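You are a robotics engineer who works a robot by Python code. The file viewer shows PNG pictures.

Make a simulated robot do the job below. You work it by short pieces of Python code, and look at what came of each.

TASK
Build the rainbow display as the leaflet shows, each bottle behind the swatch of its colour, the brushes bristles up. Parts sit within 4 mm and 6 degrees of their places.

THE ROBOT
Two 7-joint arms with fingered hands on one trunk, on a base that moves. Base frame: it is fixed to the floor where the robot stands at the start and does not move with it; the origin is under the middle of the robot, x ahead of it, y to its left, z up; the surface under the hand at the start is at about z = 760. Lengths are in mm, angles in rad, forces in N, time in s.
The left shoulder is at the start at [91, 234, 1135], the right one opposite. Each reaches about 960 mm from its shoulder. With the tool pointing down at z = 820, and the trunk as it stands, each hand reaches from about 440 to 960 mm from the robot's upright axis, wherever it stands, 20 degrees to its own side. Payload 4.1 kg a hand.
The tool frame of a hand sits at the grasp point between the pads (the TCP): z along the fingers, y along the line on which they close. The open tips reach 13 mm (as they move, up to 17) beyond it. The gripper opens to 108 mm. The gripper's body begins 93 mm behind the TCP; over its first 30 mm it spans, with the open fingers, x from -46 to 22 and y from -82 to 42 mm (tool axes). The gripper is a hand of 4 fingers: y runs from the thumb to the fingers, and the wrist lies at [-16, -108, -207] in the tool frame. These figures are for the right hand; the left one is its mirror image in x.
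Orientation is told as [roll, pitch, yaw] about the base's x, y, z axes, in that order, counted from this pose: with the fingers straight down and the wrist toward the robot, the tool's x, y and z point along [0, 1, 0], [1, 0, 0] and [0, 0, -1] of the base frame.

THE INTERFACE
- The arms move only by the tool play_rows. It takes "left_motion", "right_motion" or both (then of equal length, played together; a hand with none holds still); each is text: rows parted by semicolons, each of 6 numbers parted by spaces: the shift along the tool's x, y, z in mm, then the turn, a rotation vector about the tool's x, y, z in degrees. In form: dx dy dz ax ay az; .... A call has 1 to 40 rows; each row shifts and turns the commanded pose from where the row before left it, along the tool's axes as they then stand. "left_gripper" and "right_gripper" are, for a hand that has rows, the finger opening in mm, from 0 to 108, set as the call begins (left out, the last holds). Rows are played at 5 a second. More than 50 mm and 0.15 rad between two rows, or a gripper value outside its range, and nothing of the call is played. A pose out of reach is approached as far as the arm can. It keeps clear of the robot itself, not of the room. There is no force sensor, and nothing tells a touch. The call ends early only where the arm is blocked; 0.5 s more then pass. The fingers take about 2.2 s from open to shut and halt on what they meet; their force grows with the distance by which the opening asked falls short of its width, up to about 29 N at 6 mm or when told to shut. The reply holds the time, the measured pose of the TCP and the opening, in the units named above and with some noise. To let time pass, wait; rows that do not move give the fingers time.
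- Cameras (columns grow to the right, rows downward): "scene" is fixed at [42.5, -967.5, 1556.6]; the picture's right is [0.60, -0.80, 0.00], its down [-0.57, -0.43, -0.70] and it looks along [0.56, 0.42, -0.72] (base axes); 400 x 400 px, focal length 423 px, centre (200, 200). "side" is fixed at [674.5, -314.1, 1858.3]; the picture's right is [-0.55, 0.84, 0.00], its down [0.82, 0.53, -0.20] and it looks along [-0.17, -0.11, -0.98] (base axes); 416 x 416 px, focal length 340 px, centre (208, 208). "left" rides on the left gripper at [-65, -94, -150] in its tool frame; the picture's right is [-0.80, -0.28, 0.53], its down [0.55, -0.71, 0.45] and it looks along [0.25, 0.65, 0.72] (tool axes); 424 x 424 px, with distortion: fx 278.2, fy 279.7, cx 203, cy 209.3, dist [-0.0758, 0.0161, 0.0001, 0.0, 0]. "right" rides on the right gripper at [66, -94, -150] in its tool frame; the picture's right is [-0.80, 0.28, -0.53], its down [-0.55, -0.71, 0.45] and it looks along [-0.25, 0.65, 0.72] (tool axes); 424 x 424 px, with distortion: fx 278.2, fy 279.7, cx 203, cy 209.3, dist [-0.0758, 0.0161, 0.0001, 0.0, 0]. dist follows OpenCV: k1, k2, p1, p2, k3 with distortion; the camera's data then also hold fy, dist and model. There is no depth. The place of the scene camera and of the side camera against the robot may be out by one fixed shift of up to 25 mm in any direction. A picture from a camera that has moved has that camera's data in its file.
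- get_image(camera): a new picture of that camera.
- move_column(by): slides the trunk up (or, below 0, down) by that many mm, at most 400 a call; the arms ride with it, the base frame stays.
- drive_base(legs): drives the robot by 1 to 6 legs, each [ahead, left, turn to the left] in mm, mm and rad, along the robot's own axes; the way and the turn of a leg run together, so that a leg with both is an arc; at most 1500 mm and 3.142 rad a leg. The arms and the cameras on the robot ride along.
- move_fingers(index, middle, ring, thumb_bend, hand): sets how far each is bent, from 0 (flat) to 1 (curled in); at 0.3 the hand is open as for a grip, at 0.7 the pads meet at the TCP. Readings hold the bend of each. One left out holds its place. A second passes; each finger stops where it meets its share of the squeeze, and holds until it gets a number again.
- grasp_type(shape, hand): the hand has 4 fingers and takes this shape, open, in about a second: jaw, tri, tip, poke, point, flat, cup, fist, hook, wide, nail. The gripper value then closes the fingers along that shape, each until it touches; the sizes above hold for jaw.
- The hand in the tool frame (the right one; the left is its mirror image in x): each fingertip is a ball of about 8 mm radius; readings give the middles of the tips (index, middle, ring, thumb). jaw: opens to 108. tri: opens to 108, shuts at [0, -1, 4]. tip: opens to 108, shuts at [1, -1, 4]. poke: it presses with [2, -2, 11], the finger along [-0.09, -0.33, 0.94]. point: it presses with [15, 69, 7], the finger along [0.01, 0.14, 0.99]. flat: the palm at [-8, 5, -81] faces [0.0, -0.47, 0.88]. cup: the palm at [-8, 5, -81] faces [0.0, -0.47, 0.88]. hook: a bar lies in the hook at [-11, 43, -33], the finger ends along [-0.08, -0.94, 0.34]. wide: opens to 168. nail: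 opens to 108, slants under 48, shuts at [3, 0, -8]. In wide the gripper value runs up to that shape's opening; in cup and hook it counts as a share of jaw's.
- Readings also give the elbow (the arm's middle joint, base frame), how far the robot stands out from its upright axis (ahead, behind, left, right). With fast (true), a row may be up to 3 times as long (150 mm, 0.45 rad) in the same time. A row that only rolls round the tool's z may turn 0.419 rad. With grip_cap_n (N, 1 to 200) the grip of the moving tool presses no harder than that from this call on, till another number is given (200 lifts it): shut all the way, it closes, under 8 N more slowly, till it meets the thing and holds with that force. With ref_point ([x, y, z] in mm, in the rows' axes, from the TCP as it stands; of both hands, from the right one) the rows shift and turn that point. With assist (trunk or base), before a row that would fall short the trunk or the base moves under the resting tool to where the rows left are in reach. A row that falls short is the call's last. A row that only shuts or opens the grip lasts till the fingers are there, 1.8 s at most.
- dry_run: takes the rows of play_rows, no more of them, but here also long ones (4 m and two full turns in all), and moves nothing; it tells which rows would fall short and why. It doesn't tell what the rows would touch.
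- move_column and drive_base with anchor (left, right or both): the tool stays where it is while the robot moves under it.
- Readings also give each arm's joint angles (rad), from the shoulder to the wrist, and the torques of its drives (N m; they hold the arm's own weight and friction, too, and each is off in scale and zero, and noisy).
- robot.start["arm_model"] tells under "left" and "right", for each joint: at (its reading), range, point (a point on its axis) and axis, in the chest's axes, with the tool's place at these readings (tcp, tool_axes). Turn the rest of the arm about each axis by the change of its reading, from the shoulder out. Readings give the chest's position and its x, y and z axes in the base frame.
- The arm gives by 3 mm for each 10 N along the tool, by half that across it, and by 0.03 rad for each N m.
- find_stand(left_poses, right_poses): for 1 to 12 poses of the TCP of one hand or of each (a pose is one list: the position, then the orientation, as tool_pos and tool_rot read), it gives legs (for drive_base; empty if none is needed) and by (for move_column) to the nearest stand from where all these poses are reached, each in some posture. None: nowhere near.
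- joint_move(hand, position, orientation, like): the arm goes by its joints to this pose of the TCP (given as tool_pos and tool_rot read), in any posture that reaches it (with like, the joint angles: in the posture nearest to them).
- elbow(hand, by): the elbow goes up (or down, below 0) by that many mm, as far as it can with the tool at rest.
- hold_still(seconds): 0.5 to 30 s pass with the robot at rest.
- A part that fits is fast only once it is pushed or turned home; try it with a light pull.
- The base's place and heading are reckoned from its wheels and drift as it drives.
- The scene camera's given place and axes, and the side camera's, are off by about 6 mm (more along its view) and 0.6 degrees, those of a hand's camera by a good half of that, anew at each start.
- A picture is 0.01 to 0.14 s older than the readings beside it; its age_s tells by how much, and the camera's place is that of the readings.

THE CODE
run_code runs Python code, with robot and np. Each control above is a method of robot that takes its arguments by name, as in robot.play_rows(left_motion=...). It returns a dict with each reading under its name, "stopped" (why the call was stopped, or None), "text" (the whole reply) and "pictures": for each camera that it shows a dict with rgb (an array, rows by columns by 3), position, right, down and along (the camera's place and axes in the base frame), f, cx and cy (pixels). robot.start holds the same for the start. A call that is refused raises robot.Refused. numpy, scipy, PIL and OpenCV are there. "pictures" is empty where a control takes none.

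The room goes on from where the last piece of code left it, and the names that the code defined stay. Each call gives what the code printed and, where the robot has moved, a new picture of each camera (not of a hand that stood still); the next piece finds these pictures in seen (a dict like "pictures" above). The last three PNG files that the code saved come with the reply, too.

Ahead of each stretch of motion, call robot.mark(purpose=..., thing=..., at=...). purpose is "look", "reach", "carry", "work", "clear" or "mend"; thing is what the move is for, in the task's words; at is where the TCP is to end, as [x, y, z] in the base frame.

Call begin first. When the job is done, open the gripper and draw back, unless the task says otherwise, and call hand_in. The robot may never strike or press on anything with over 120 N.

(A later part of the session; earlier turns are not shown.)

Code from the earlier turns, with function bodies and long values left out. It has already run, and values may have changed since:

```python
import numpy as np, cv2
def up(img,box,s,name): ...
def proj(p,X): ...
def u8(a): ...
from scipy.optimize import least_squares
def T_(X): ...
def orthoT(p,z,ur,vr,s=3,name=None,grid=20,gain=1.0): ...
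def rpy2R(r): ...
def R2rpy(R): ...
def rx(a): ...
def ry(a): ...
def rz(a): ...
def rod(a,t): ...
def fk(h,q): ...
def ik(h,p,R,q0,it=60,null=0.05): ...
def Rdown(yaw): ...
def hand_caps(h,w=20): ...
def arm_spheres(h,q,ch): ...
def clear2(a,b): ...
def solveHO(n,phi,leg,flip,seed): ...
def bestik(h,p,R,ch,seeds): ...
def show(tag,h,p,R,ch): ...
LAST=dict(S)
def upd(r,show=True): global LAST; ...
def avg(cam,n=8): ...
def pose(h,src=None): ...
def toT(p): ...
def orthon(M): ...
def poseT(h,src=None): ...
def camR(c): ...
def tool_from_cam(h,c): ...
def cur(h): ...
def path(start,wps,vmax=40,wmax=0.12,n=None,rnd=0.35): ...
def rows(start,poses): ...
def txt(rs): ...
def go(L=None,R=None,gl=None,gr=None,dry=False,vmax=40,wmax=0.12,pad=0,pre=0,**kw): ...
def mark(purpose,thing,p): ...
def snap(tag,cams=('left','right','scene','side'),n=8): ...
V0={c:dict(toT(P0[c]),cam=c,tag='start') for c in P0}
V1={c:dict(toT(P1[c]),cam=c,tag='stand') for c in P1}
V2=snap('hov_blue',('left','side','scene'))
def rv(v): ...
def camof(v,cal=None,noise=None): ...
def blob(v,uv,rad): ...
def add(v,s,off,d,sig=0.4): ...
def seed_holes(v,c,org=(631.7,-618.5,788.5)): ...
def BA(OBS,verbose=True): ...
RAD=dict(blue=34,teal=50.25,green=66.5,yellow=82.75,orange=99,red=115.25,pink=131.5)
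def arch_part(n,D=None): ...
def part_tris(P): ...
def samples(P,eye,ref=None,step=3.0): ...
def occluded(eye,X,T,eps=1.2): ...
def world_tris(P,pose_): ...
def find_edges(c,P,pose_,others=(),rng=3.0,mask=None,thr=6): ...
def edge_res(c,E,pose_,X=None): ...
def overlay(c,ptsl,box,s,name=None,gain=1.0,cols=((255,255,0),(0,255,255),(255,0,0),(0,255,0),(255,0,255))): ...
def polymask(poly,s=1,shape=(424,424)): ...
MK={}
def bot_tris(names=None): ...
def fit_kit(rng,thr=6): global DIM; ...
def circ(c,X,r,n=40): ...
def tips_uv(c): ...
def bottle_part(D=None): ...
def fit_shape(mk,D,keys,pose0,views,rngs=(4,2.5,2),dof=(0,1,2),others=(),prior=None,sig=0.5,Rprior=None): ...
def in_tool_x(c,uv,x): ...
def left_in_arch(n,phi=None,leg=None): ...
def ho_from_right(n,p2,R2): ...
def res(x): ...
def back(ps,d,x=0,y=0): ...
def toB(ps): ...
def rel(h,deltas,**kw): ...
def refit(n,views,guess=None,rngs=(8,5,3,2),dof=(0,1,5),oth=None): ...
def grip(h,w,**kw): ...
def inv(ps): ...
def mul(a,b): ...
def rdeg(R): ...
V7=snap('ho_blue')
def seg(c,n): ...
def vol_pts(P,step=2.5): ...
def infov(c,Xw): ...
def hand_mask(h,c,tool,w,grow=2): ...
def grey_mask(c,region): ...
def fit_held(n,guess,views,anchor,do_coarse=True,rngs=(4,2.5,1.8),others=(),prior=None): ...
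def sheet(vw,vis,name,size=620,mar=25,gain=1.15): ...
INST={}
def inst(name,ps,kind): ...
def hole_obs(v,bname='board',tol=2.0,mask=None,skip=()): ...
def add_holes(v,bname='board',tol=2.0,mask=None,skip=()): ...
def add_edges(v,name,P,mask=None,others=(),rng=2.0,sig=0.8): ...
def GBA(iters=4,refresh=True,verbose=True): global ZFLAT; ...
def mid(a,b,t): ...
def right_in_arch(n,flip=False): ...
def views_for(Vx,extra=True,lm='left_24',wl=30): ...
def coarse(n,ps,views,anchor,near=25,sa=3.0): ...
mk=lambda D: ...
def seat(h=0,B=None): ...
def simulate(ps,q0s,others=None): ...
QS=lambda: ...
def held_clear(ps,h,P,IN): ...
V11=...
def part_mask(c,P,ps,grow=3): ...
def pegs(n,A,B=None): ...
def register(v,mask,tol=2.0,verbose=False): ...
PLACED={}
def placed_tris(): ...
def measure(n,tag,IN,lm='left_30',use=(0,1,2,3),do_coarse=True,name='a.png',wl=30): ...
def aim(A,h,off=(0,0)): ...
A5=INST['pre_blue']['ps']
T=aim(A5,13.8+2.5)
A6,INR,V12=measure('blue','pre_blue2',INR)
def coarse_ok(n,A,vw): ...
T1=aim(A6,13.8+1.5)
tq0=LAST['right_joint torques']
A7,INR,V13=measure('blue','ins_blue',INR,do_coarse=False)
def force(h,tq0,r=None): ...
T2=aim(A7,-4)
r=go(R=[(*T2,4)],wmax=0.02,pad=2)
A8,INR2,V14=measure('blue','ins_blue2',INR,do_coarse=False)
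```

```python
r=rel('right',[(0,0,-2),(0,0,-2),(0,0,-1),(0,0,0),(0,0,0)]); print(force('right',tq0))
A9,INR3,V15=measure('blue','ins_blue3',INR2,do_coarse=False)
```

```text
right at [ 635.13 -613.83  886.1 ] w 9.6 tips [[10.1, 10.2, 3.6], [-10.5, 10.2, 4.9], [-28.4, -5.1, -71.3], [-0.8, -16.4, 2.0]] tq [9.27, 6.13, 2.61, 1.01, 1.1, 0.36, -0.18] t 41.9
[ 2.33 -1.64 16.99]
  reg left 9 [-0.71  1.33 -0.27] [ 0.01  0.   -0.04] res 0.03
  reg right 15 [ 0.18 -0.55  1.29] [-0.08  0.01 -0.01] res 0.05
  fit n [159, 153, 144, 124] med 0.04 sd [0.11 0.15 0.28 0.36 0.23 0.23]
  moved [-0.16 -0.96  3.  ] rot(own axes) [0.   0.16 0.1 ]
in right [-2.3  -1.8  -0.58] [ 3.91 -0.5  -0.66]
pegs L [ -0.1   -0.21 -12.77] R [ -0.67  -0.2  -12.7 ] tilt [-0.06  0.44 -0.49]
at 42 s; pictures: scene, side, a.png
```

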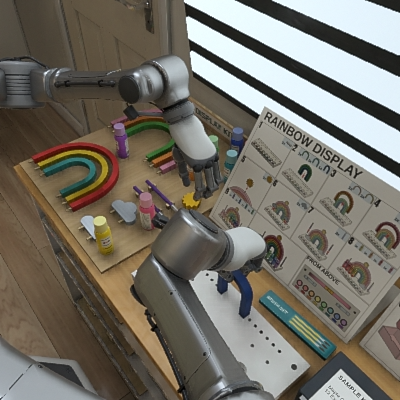

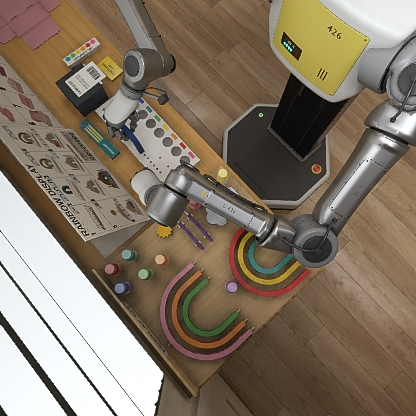

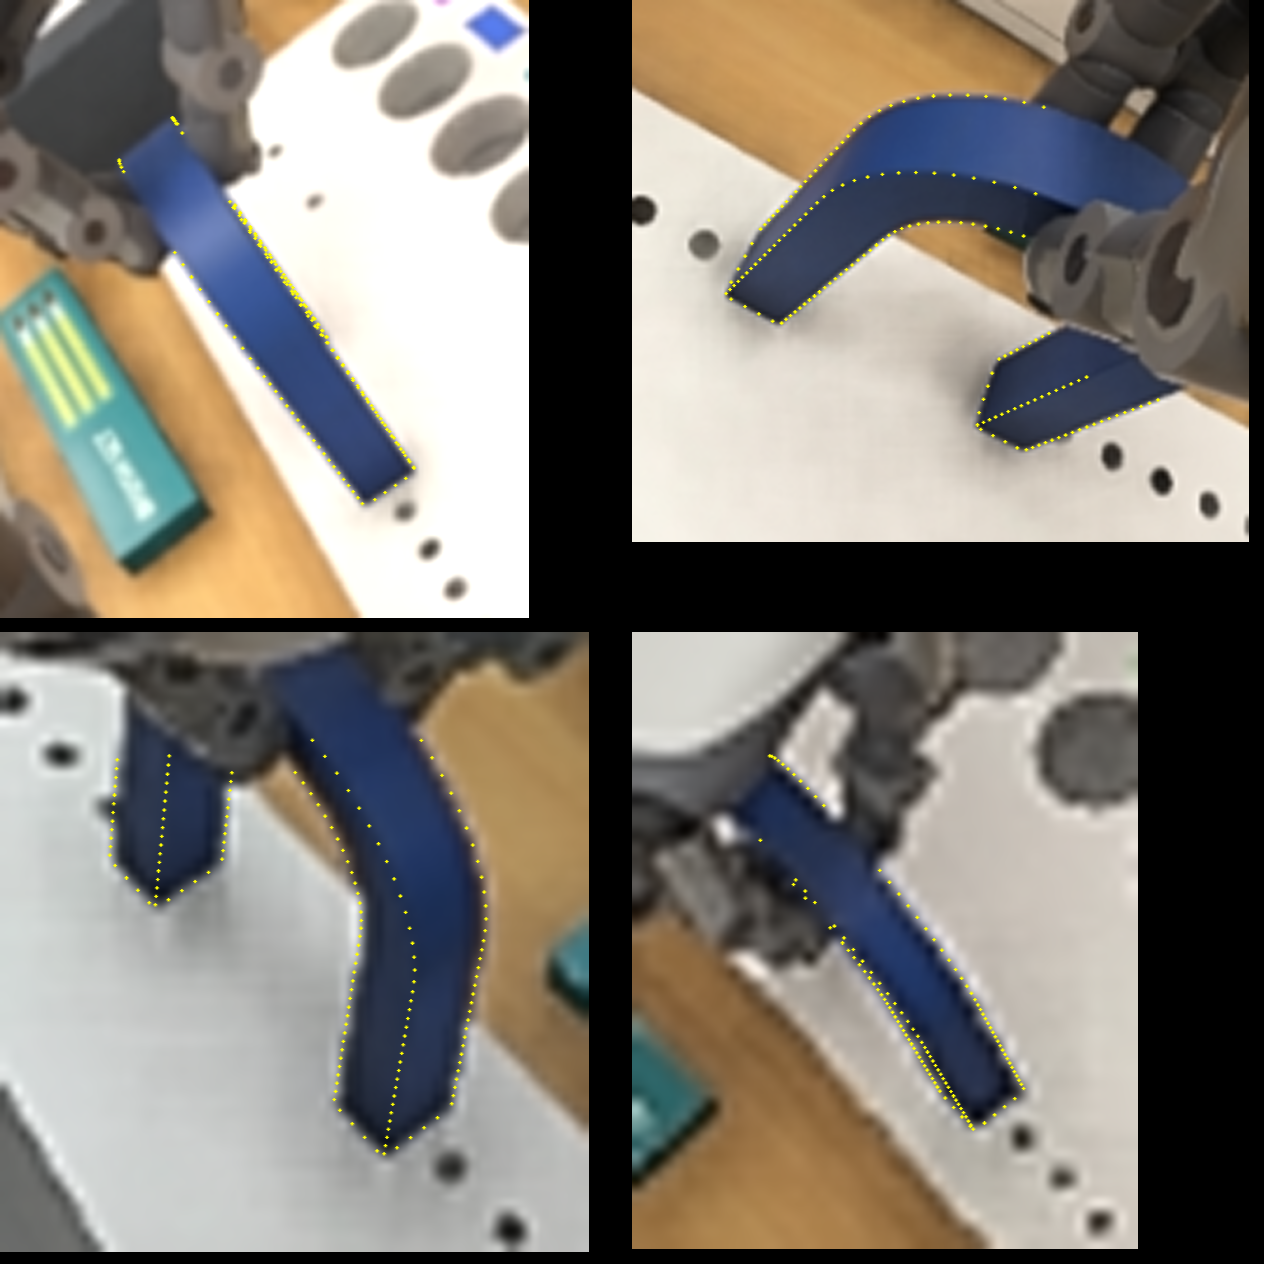

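```python
r=rel('right',[(0,0,4),(0,0,4),(0,0,2.5),(0,0,0),(0,0,0)]); print(force('right',tq0))
A10,INR3,V16=measure('blue','pull_blue',INR2,do_coarse=False)
```

```text
right at [ 634.92 -615.    890.92] w 9.6 tips [[10.1, 10.2, 3.6], [-10.4, 11.5, 4.1], [-28.4, -5.1, -71.3], [-0.8, -16.4, 2.0]] tq [16.21, 8.79, 9.65, 2.17, -2.14, 0.13, -0.07] t 43.4
[-0.    0.05  0.71]
  reg left 10 [-0.08  0.04  0.27] [-0.04  0.   -0.06] res 0.04
  reg right 15 [-0.08 -0.    0.43] [-0.09  0.02  0.05] res 0.04
  fit n [160, 154, 153, 126] med 0.04 sd [0.11 0.15 0.27 0.35 0.22 0.22]
  moved [-0.28 -0.33  0.96] rot(own axes) [ 0.3  -0.15 -0.67]
in right [-2.26 -1.76  0.61] [ 3.6   0.28 -0.87]
pegs L [-0.38  0.56 -9.58] R [ -0.79   0.56 -10.32] tilt [ 0.62  0.35 -0.34]
at 43 s; pictures: scene, right, side, a.png
```

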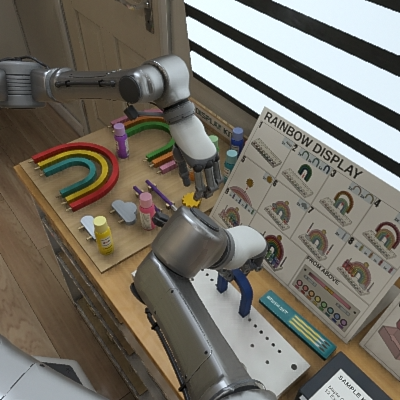

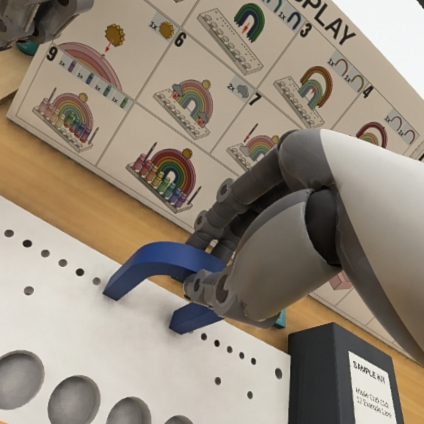

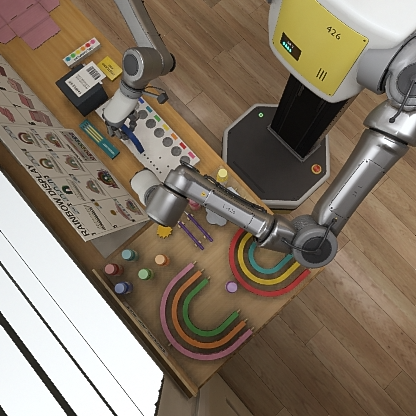

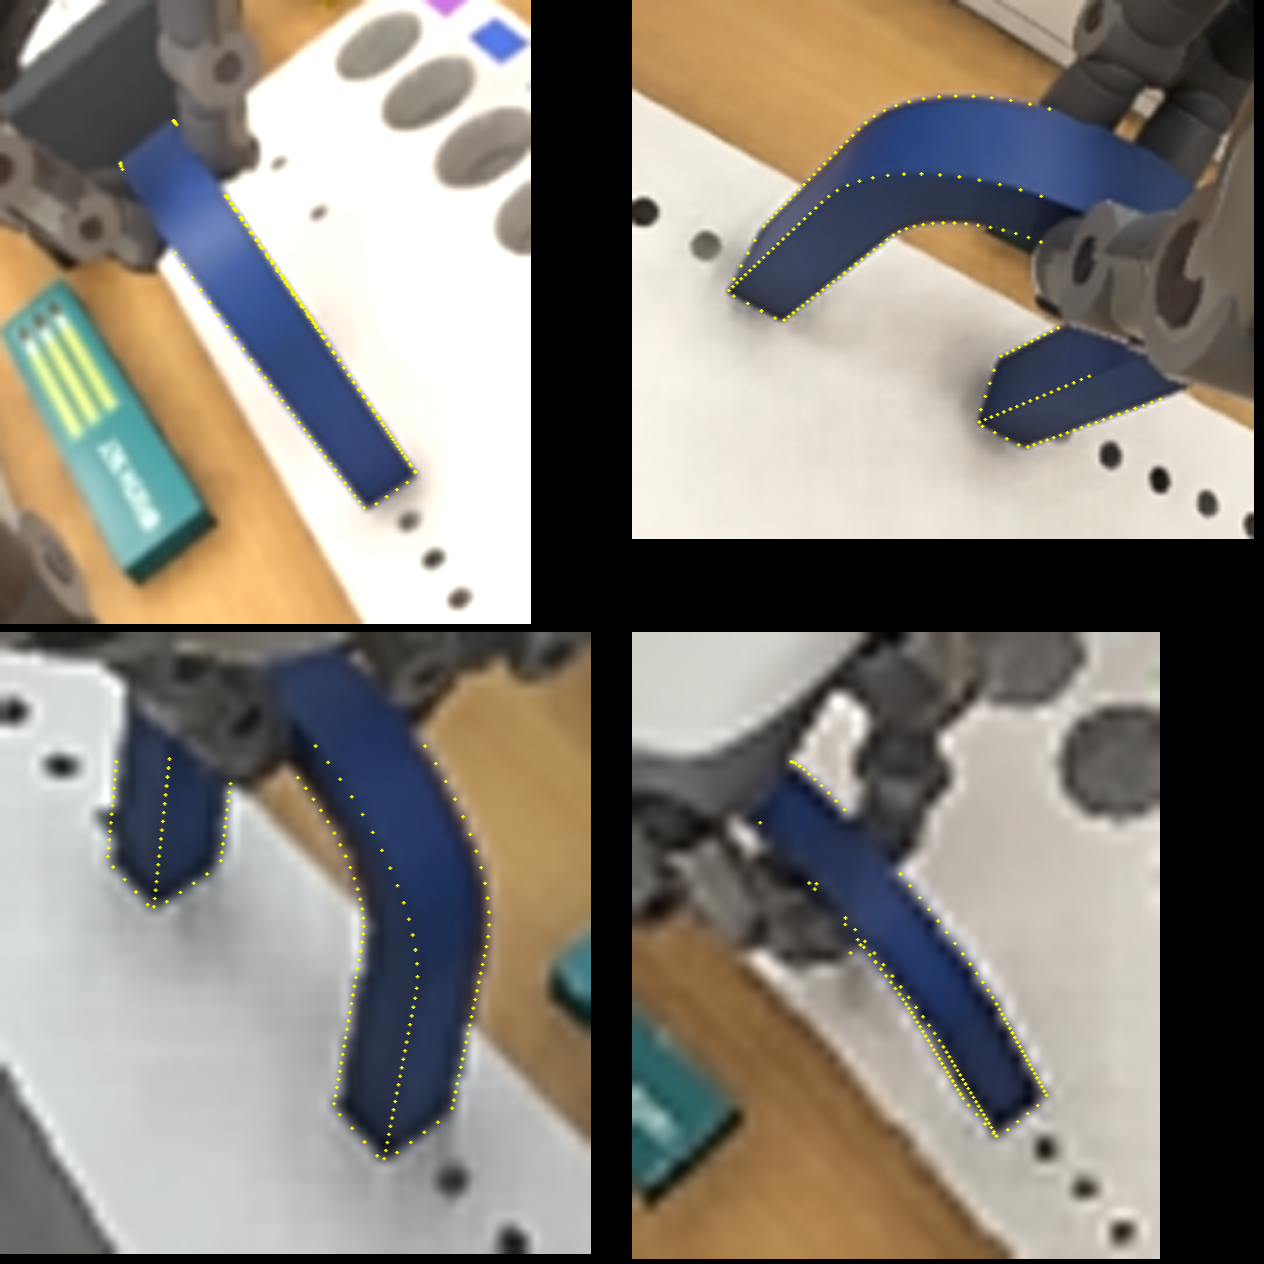

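```python
BRD=dict(f=125.,b=25.,hw=186.5,t=24.,pu=-87.,pp=44.3,prad=18.)
def board_part(D):
    o=np.array([[-D['f'],-D['hw']],[D['b'],-D['hw']],[D['b'],D['hw']],[-D['f'],D['hw']]]); return dict(o=o,t=D['t'],cyl=[])
B=INST['board']['ps']
def vm(Vx,k,lm='left_30'):
    vw=views_for(Vx,lm=lm); c,m=vw[('left','right','scene','side').index(k)]
    return c,m|part_mask(c,arch_part('blue'),seat(8),8)
bv=[vm(V11,'left'),vm(V11,'right'),vm(V16,'left'),vm(V16,'right'),(camof(V7['left']),MK['left_shut']),(camof(V0['right']),MK['right_open']),(camof(V1['right']),MK['right_open']),(camof(V0['scene']),None),(camof(V2['side']),None),(camof(V2['left']),MK['left_24'])]
ps,D,vis=fit_shape(board_part,BRD,['f','b','hw','t'],mul(B,(np.array([0,0,-12.]),np.eye(3))),bv,rngs=(3,2,1.5),dof=(1,2))
print('top-holes',ps[0][2]+D['t']/2-B[0][2],ps[0],{k:round(float(x),1) for k,x in D.items()}); BRD=D
# pocket rims as very thin discs
for i in range(8):
    mkp=lambda D:dict(cyl=[((0,0,-0.01),(0,0,0),D['r'])])
    p0=mul(B,(np.array([-87,(3.5-i)*44.3,0]),np.eye(3)))
    q,Dq,_=fit_shape(mkp,dict(r=18.),['r'],p0,bv[:9],rngs=(3,2,1.5)); print(i,mul(inv(B),q)[0],Dq)
up(u8(V15['left']['rgb']),(225,130,275,185),16,'a.png'); up(u8(V15['right']['rgb']*1.1),(80,265,220,350),9,'b.png')
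```

```text
fit n [327, 107, 320, 98, 259, 180, 138, 375, 480, 301] med 0.06 sd [0.09 0.15 0.07 0.06 0.08 0.29]
top-holes -0.10049423379507516 [ 632.95 -617.01  776.81] {'f': 125.5, 'b': 25.3, 'hw': 185.7, 't': 22.3, 'pu': -87.0, 'pp': 44.3, 'prad': 18.0}
  fit n [66, 0, 66, 0, 37, 43, 0, 66, 66] med 0.11 sd [0.06 0.08 0.17 0.04]
0 [-86.23 154.3   -0.14] {'r': np.float64(17.64259571775847)}
  fit n [66, 0, 66, 0, 66, 39, 0, 66, 66] med 0.09 sd [0.06 0.09 0.16 0.04]
1 [-86.21 110.23  -0.07] {'r': np.float64(17.65252406461495)}
  fit n [66, 54, 66, 36, 66, 13, 0, 66, 66] med 0.12 sd [0.04 0.05 0.11 0.03]
2 [-86.18  66.06  -0.08] {'r': np.float64(17.69881549095603)}
  fit n [66, 64, 66, 43, 66, 0, 0, 66, 66] med 0.14 sd [0.04 0.06 0.12 0.03]
3 [-86.18  22.05   0.08] {'r': np.float64(17.683777716158303)}
  fit n [66, 33, 66, 31, 66, 0, 0, 66, 66] med 0.1 sd [0.05 0.09 0.13 0.05]
4 [-86.06 -21.95   0.19] {'r': np.float64(17.56369174193621)}
  fit n [66, 9, 66, 15, 66, 0, 0, 66, 66] med 0.1 sd [0.06 0.12 0.13 0.05]
5 [-86.1  -66.05   0.16] {'r': np.float64(17.52489312912538)}
  fit n [66, 0, 66, 0, 66, 0, 45, 66, 66] med 0.08 sd [0.07 0.1  0.11 0.05]
6 [ -86.24 -110.39    0.11] {'r': np.float64(17.42378615058533)}
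  fit n [66, 0, 66, 0, 66, 0, 66, 39, 66] med 0.11 sd [0.08 0.1  0.12 0.06]
7 [ -86.25 -154.23    0.16] {'r': np.float64(17.416087758939174)}
at 43 s; pictures: a.png, b.png
```

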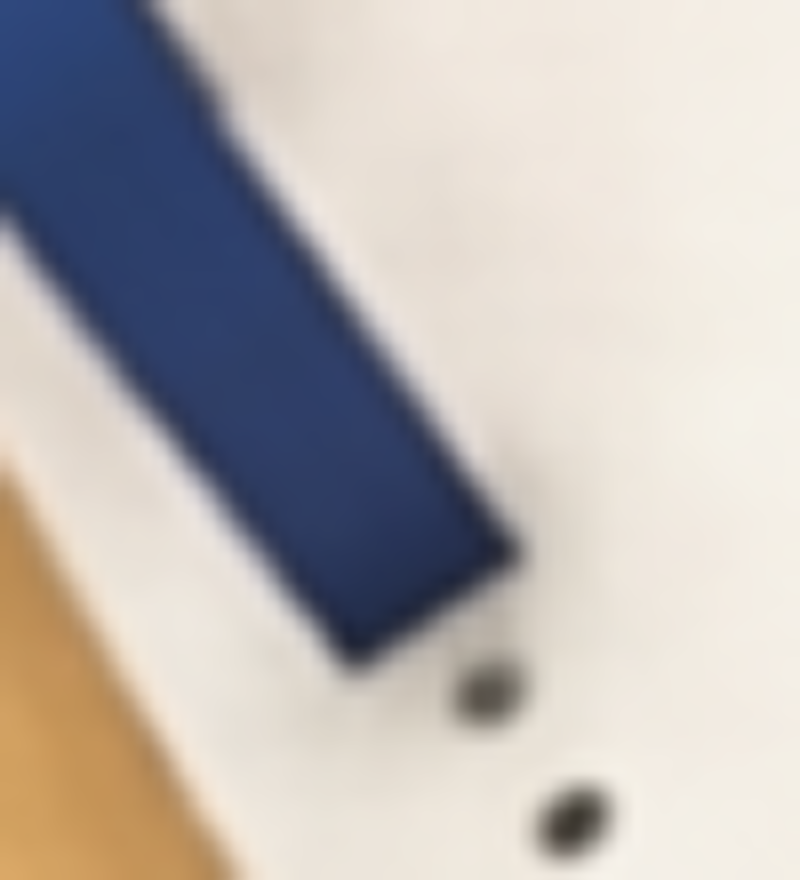

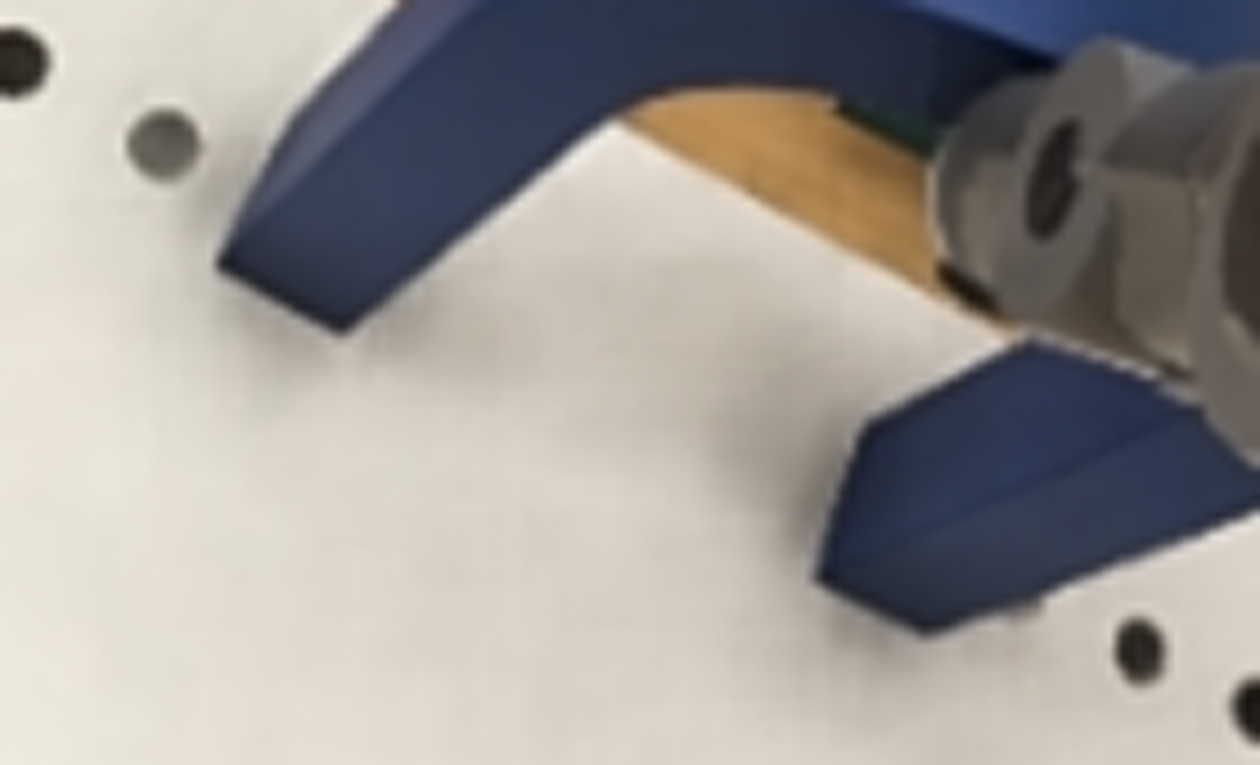

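```python
mark('work','blue arch',cur('right')[0]-[0,0,6])
r=rel('right',[(0,0,-4),(0,0,-5),(0,0,-5),(0,0,-4),(0,0,-2),(0,0,0),(0,0,0)]); print(force('right',tq0))
A11,INR3,V17=measure('blue','press_blue',INR3,do_coarse=False)
```

```text
right at [ 634.54 -616.01  871.14] w 0.8 tips [[11.0, 5.3, 4.3], [-10.8, -7.6, -4.6], [-28.4, -5.1, -71.3], [2.6, 2.1, -2.8]] tq [16.41, 8.33, 9.88, 2.15, -2.06, 0.25, -0.08] t 45.3
[-0.46 -0.59  1.12]
  reg left 8 [-0.29  0.32 -0.39] [ 0.03 -0.01  0.01] res 0.04
  reg right 11 [-0.64  1.26  0.79] [ 0.02  0.02 -0.09] res 0.04
  fit n [19, 40, 30, 68] med 0.1 sd [0.37 0.43 1.25 2.59 1.26 1.16]
  moved [0.38 0.87 1.13] rot(own axes) [ 1.56  2.45 -0.1 ]
in right [-2.63 -0.59  0.34] [ 6.03  0.39 -2.52]
pegs L [ -6.01   0.56 -28.44] R [ -4.4    0.58 -29.36] tilt [0.74 2.81 1.37]
at 45 s; pictures: scene, right, side, a.png
```

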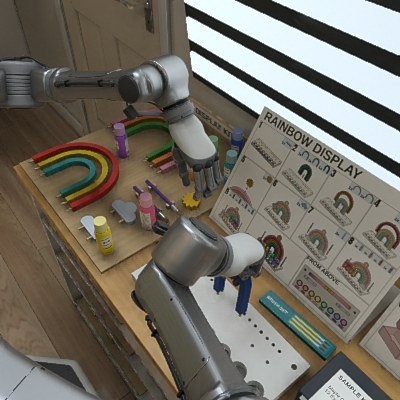

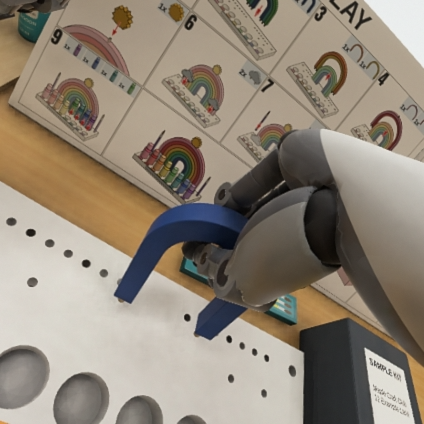

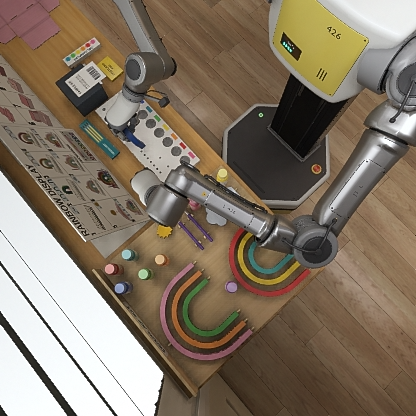

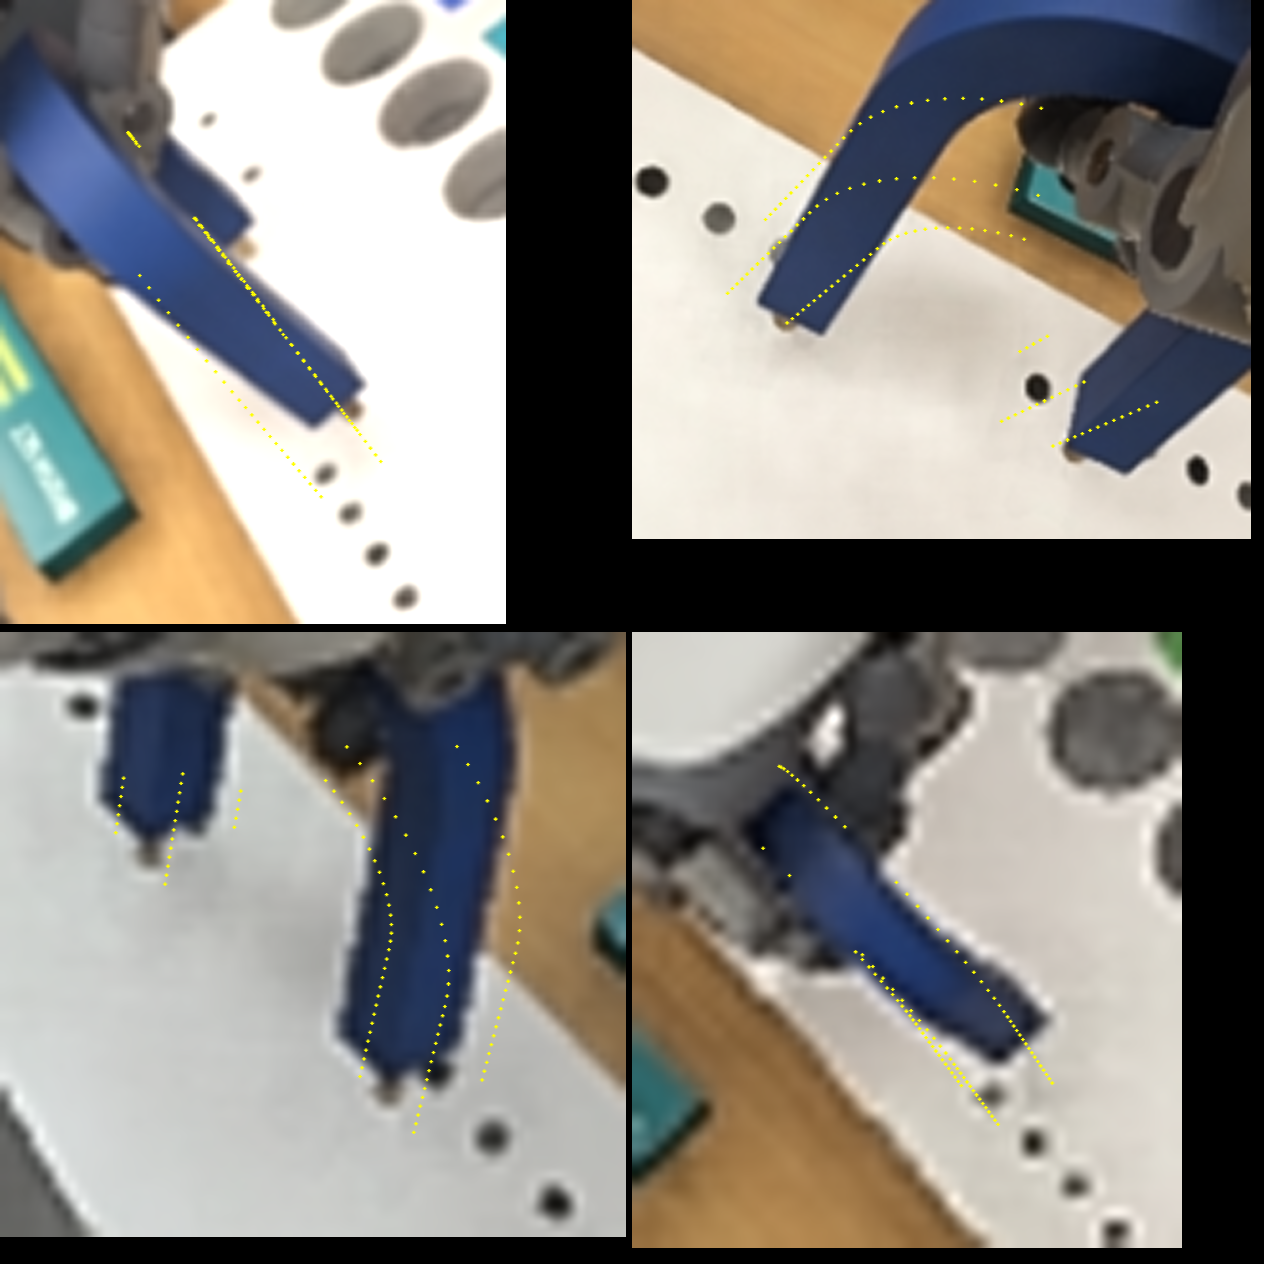

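```python
vw=views_for(V17,lm='left_30')
g=seat(20); g=(g[0]+[3,-6,0],ry(12)@g[1])
MKr=polymask([(424,158),(320,124),(278,130),(212,190),(215,210),(248,215),(238,245),(180,240),(185,275),(225,305),(268,315),(342,285),(424,385)])
vw[1]=(vw[1][0],MKr)
A12,vis=fit_held('blue',g,vw,[34,0,0],rngs=(4,3,2,1.5))
pegs('blue',A12); IN=mul(inv(vw[1][0]['tool']),A12); e=mul(IN,right_in_arch('blue')); print('in right',e[0],rdeg(e[1]))
sheet(vw,vis,'a.png')
up(u8(V17['left']['rgb']*1.1),(120,20,290,190),7,'b.png')
print(LAST['right_fingertips'],LAST['right_bend'])
```

```text
fit n [154, 172, 119, 138] med 0.08 sd [0.1  0.1  0.17 0.23 0.2  0.23]
  moved [-4.77 15.85  4.52] rot(own axes) [-2.56 -0.92  7.55]
pegs L [-15.33  -4.98   8.31] R [-16.52  -4.32  17.74] tilt [-7.85 11.06 -1.77]
in right [  8.84   6.88 -38.08] [14.18 -8.37  0.41]
[[11.0, 5.3, 4.3], [-10.8, -7.6, -4.6], [-28.4, -5.1, -71.3], [2.6, 2.1, -2.8]] [0.7, 0.75, 1.0, 0.7]
at 45 s; pictures: a.png, b.png
```

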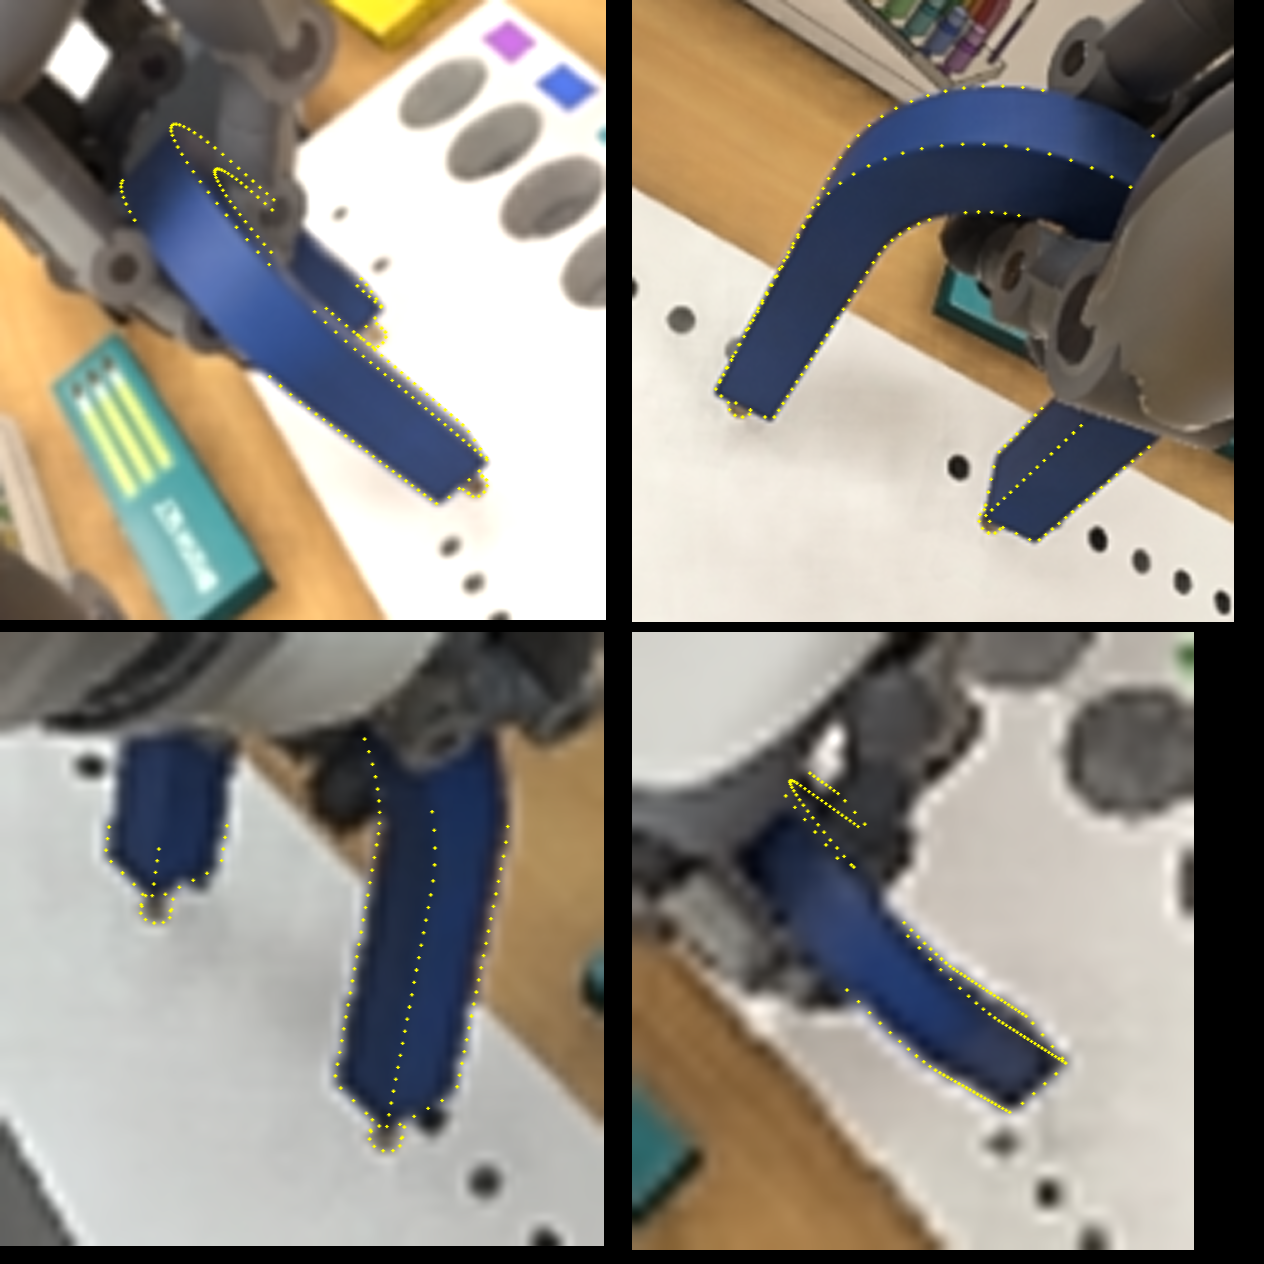

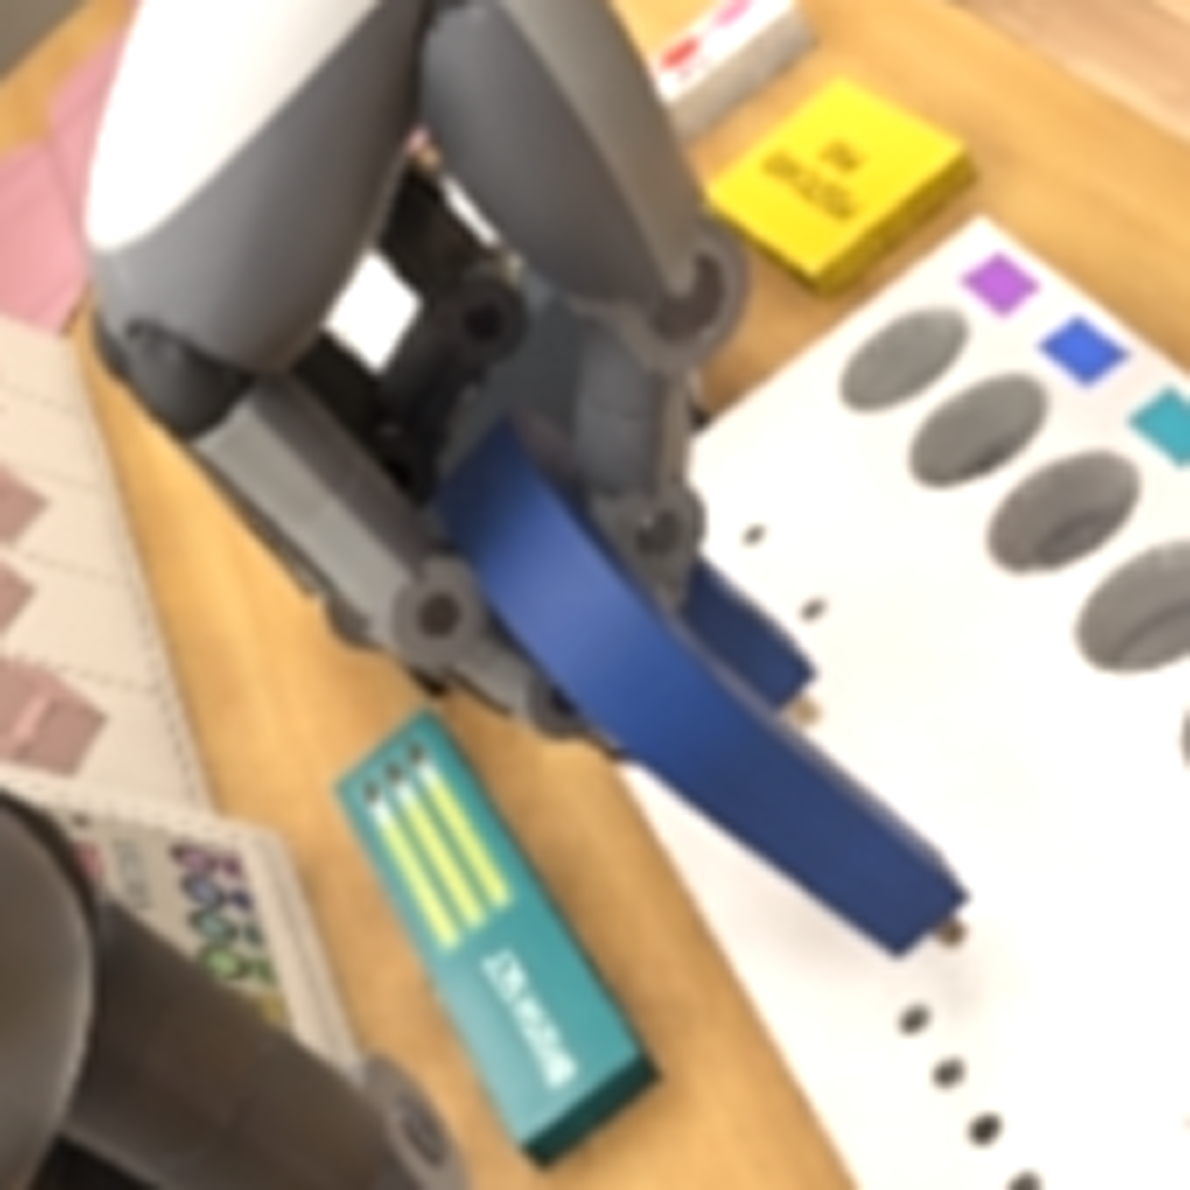

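```python
MK['right_shut0']=MK['right_shut']; MK['right_shut']=MKr
T=aim(A12,13.8+4)
mark('mend','blue arch',T[0])
r=go(R=[T],vmax=6,wmax=0.05,pad=2); print(r['right_fingertips'])
def measure(n,tag,IN,lm='left_30',use=(0,1,2,3),do_coarse=False,name='a.png',wl=30,rngs=(4,3,2,1.5),A=None):
    Vx=snap(tag); vw=views_for(Vx,lm=lm,wl=wl); A=A or mul(vw[1][0]['tool'],IN); P=arch_part(n)
    if do_coarse: A=coarse(n,A,vw[:2],[RAD[n],0,0],sa=1.0)
    for k,(c,m) in zip(('left','right'),vw):
        m2=m|part_mask(c,P,A,4)
        for Pp,ps in PLACED.values(): m2|=part_mask(c,Pp,ps,3)
        register(Vx[k],m2,tol=2.5)
    vw=views_for(Vx,lm=lm,wl=wl)
    for c,m in vw[2:]: c['wt']=0.4
    B=INST['board']['ps']; lid=np.array([[[-126,186,0],[26,186,0],[26,-186,0]],[[-126,186,0],[26,-186,0],[-126,-186,0]]],float)@B[1].T+B[0]
    oth=placed_tris()+[lid]
    A,vis=fit_held(n,A,[vw[i] for i in use],[RAD[n],0,0],do_coarse=False,rngs=rngs,others=oth)
    sheet(vw,[find_edges(c,P,A,oth,2,m)['vis'] for c,m in vw],name,size=520)
    IN2=mul(inv(vw[1][0]['tool']),A); e=mul(IN2,right_in_arch(n)); print('in right',e[0],rdeg(e[1])); pegs(n,A)
    return A,IN2,Vx
A13,IN,V18=measure('blue','mend_blue',IN,do_coarse=True)
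```

```text
right at [ 636.9  -618.41  864.29] err [ 0.29  2.41 -0.01] rot err [0.14 0.33 0.22] read [ 1.05 -1.39 -0.39] w 0.0 q [ 32.  73. -71. 129.  -4. -55. 100.] t 47.5
[[11.6, 5.5, 4.8], [-11.1, -13.5, -3.0], [-28.4, -5.1, -71.3], [3.0, 1.6, -0.7]]
  reg left 10 [-0.03  0.53 -0.53] [ 0.02 -0.01 -0.  ] res 0.05
  reg right 14 [-0.65 -0.99  0.2 ] [-0.03  0.02 -0.06] res 0.05
  fit n [187, 147, 71, 106] med 0.07 sd [0.12 0.11 0.18 0.25 0.21 0.23]
  moved [-0.75 -0.97 -1.43] rot(own axes) [-0.18 -0.31 -0.88]
in right [  7.1    3.07 -45.67] [14.55 -4.93 -8.29]
pegs L [-10.7    1.67  11.04] R [0.25 2.62 8.16] tilt [2.43 0.08 9.27]
at 48 s; pictures: scene, right, side, a.png
```

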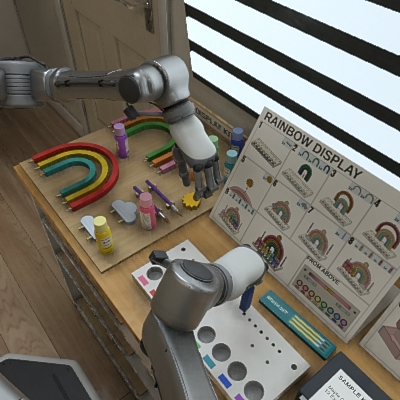

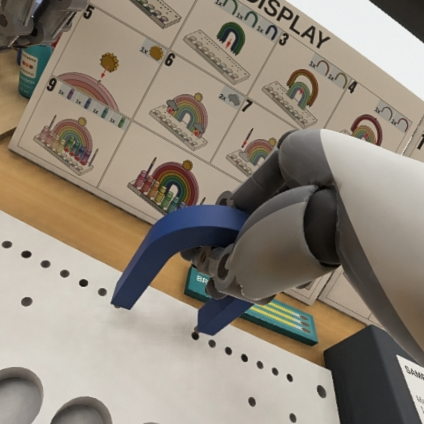

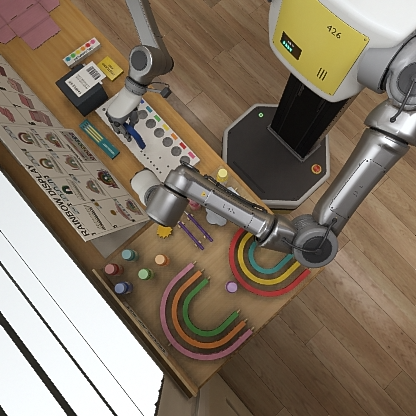

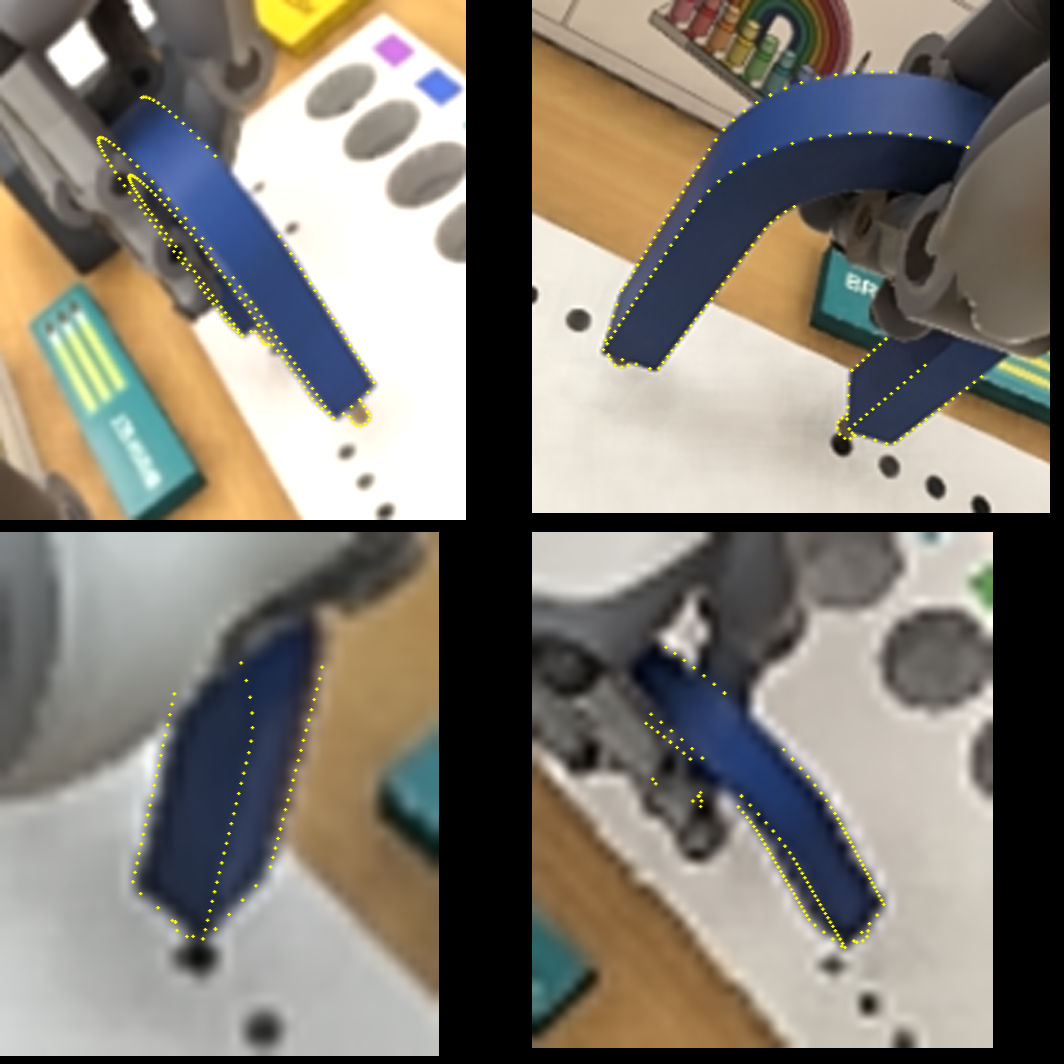

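```python
T=aim(A13,13.8+3)
r=go(R=[T],vmax=4,wmax=0.05,pad=2); print(r['right_fingertips'])
A14,IN,V19=measure('blue','mend_blue2',IN)
```

```text
right at [ 641.66 -619.13  857.94] err [0.09 0.05 0.12] rot err [ 0.08 -0.11  0.3 ] read [ 1.   -0.45 -1.04] w 0.0 q [ 32.  67. -71. 130.  -4. -69. 102.] t 49.4
[[12.3, 5.8, 5.3], [-12.7, -13.8, -4.0], [-28.4, -5.1, -71.3], [3.2, 2.4, -1.1]]
  reg left 10 [-0.11  0.41 -0.52] [ 0.02 -0.01  0.02] res 0.04
  reg right 13 [-0.8  -0.77 -0.37] [-0.02  0.03 -0.09] res 0.08
  fit n [176, 150, 80, 141] med 0.05 sd [0.1  0.11 0.18 0.26 0.18 0.21]
  moved [ 0.1  -0.59 -0.03] rot(own axes) [-0.63  0.25 -1.04]
in right [  7.35   3.99 -45.76] [14.82 -3.97 -7.61]
pegs L [0.8  2.37 3.54] R [0.48 2.38 2.19] tilt [ 1.14  0.13 -0.27]
at 49 s; pictures: scene, right, side, a.png
```

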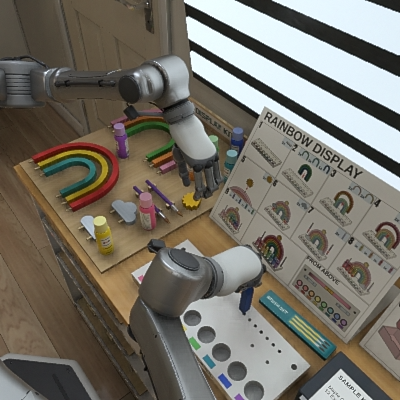

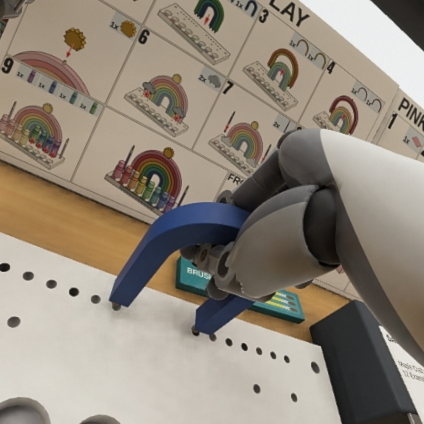

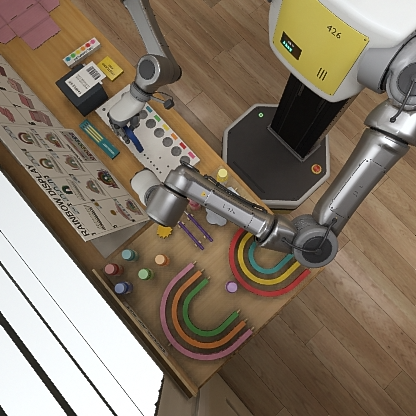

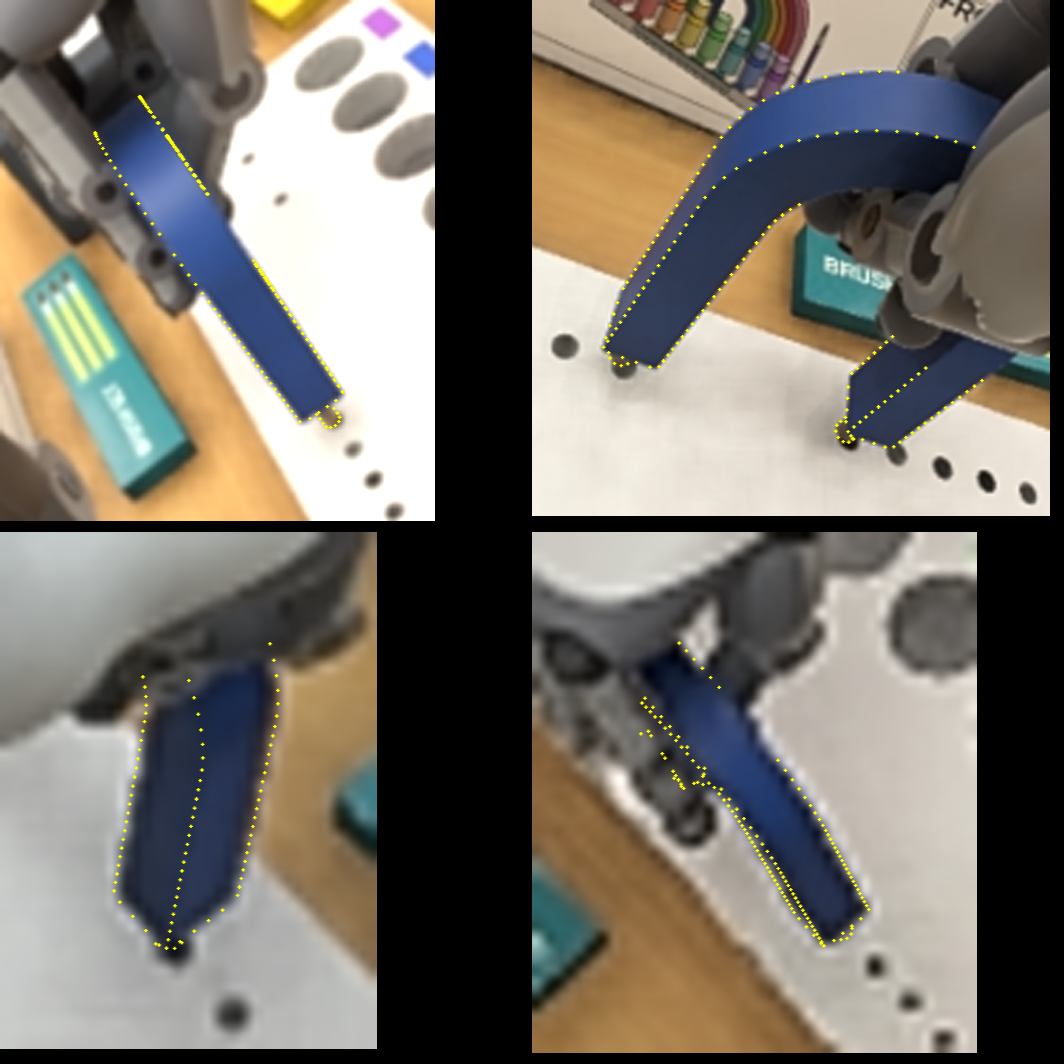

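```python
tq0=LAST['right_joint torques']
T1=aim(A14,13.8+2); T2=aim(A14,13.8-6)
r=go(R=[(*T1,1.3),(*T2,3)],wmax=0.02,pad=2); print(r['right_fingertips'],force('right',tq0))
A15,IN,V20=measure('blue','mend_blue3',IN)
```

```text
right at [ 641.23 -622.12  850.26] err [ 0.34 -2.    1.09] rot err [ 0.19 -0.25 -0.33] read [ 1.01 -0.16 -0.76] w 0.0 q [ 31.  67. -72. 129.  -6. -69. 102.] t 51.5
[[12.3, 5.8, 5.3], [-12.7, -13.8, -4.0], [-28.4, -5.1, -71.3], [3.3, 4.0, -1.1]] [ 1.03  0.04 -0.49]
  reg left 9 [-0.08  0.33 -0.61] [ 0.03 -0.01 -0.  ] res 0.06
  reg right 13 [-0.51  0.76 -0.76] [-0.    0.03 -0.02] res 0.06
  fit n [167, 141, 77, 133] med 0.05 sd [0.11 0.11 0.19 0.29 0.2  0.22]
  moved [-0.27  0.73 -0.35] rot(own axes) [-0.18  0.78 -0.36]
in right [  7.37   4.36 -46.09] [15.59 -3.68 -7.38]
pegs L [-0.01  0.5  -4.56] R [-0.51  0.51 -5.25] tilt [ 0.58  0.5  -0.42]
at 51 s; pictures: scene, right, side, a.png
```

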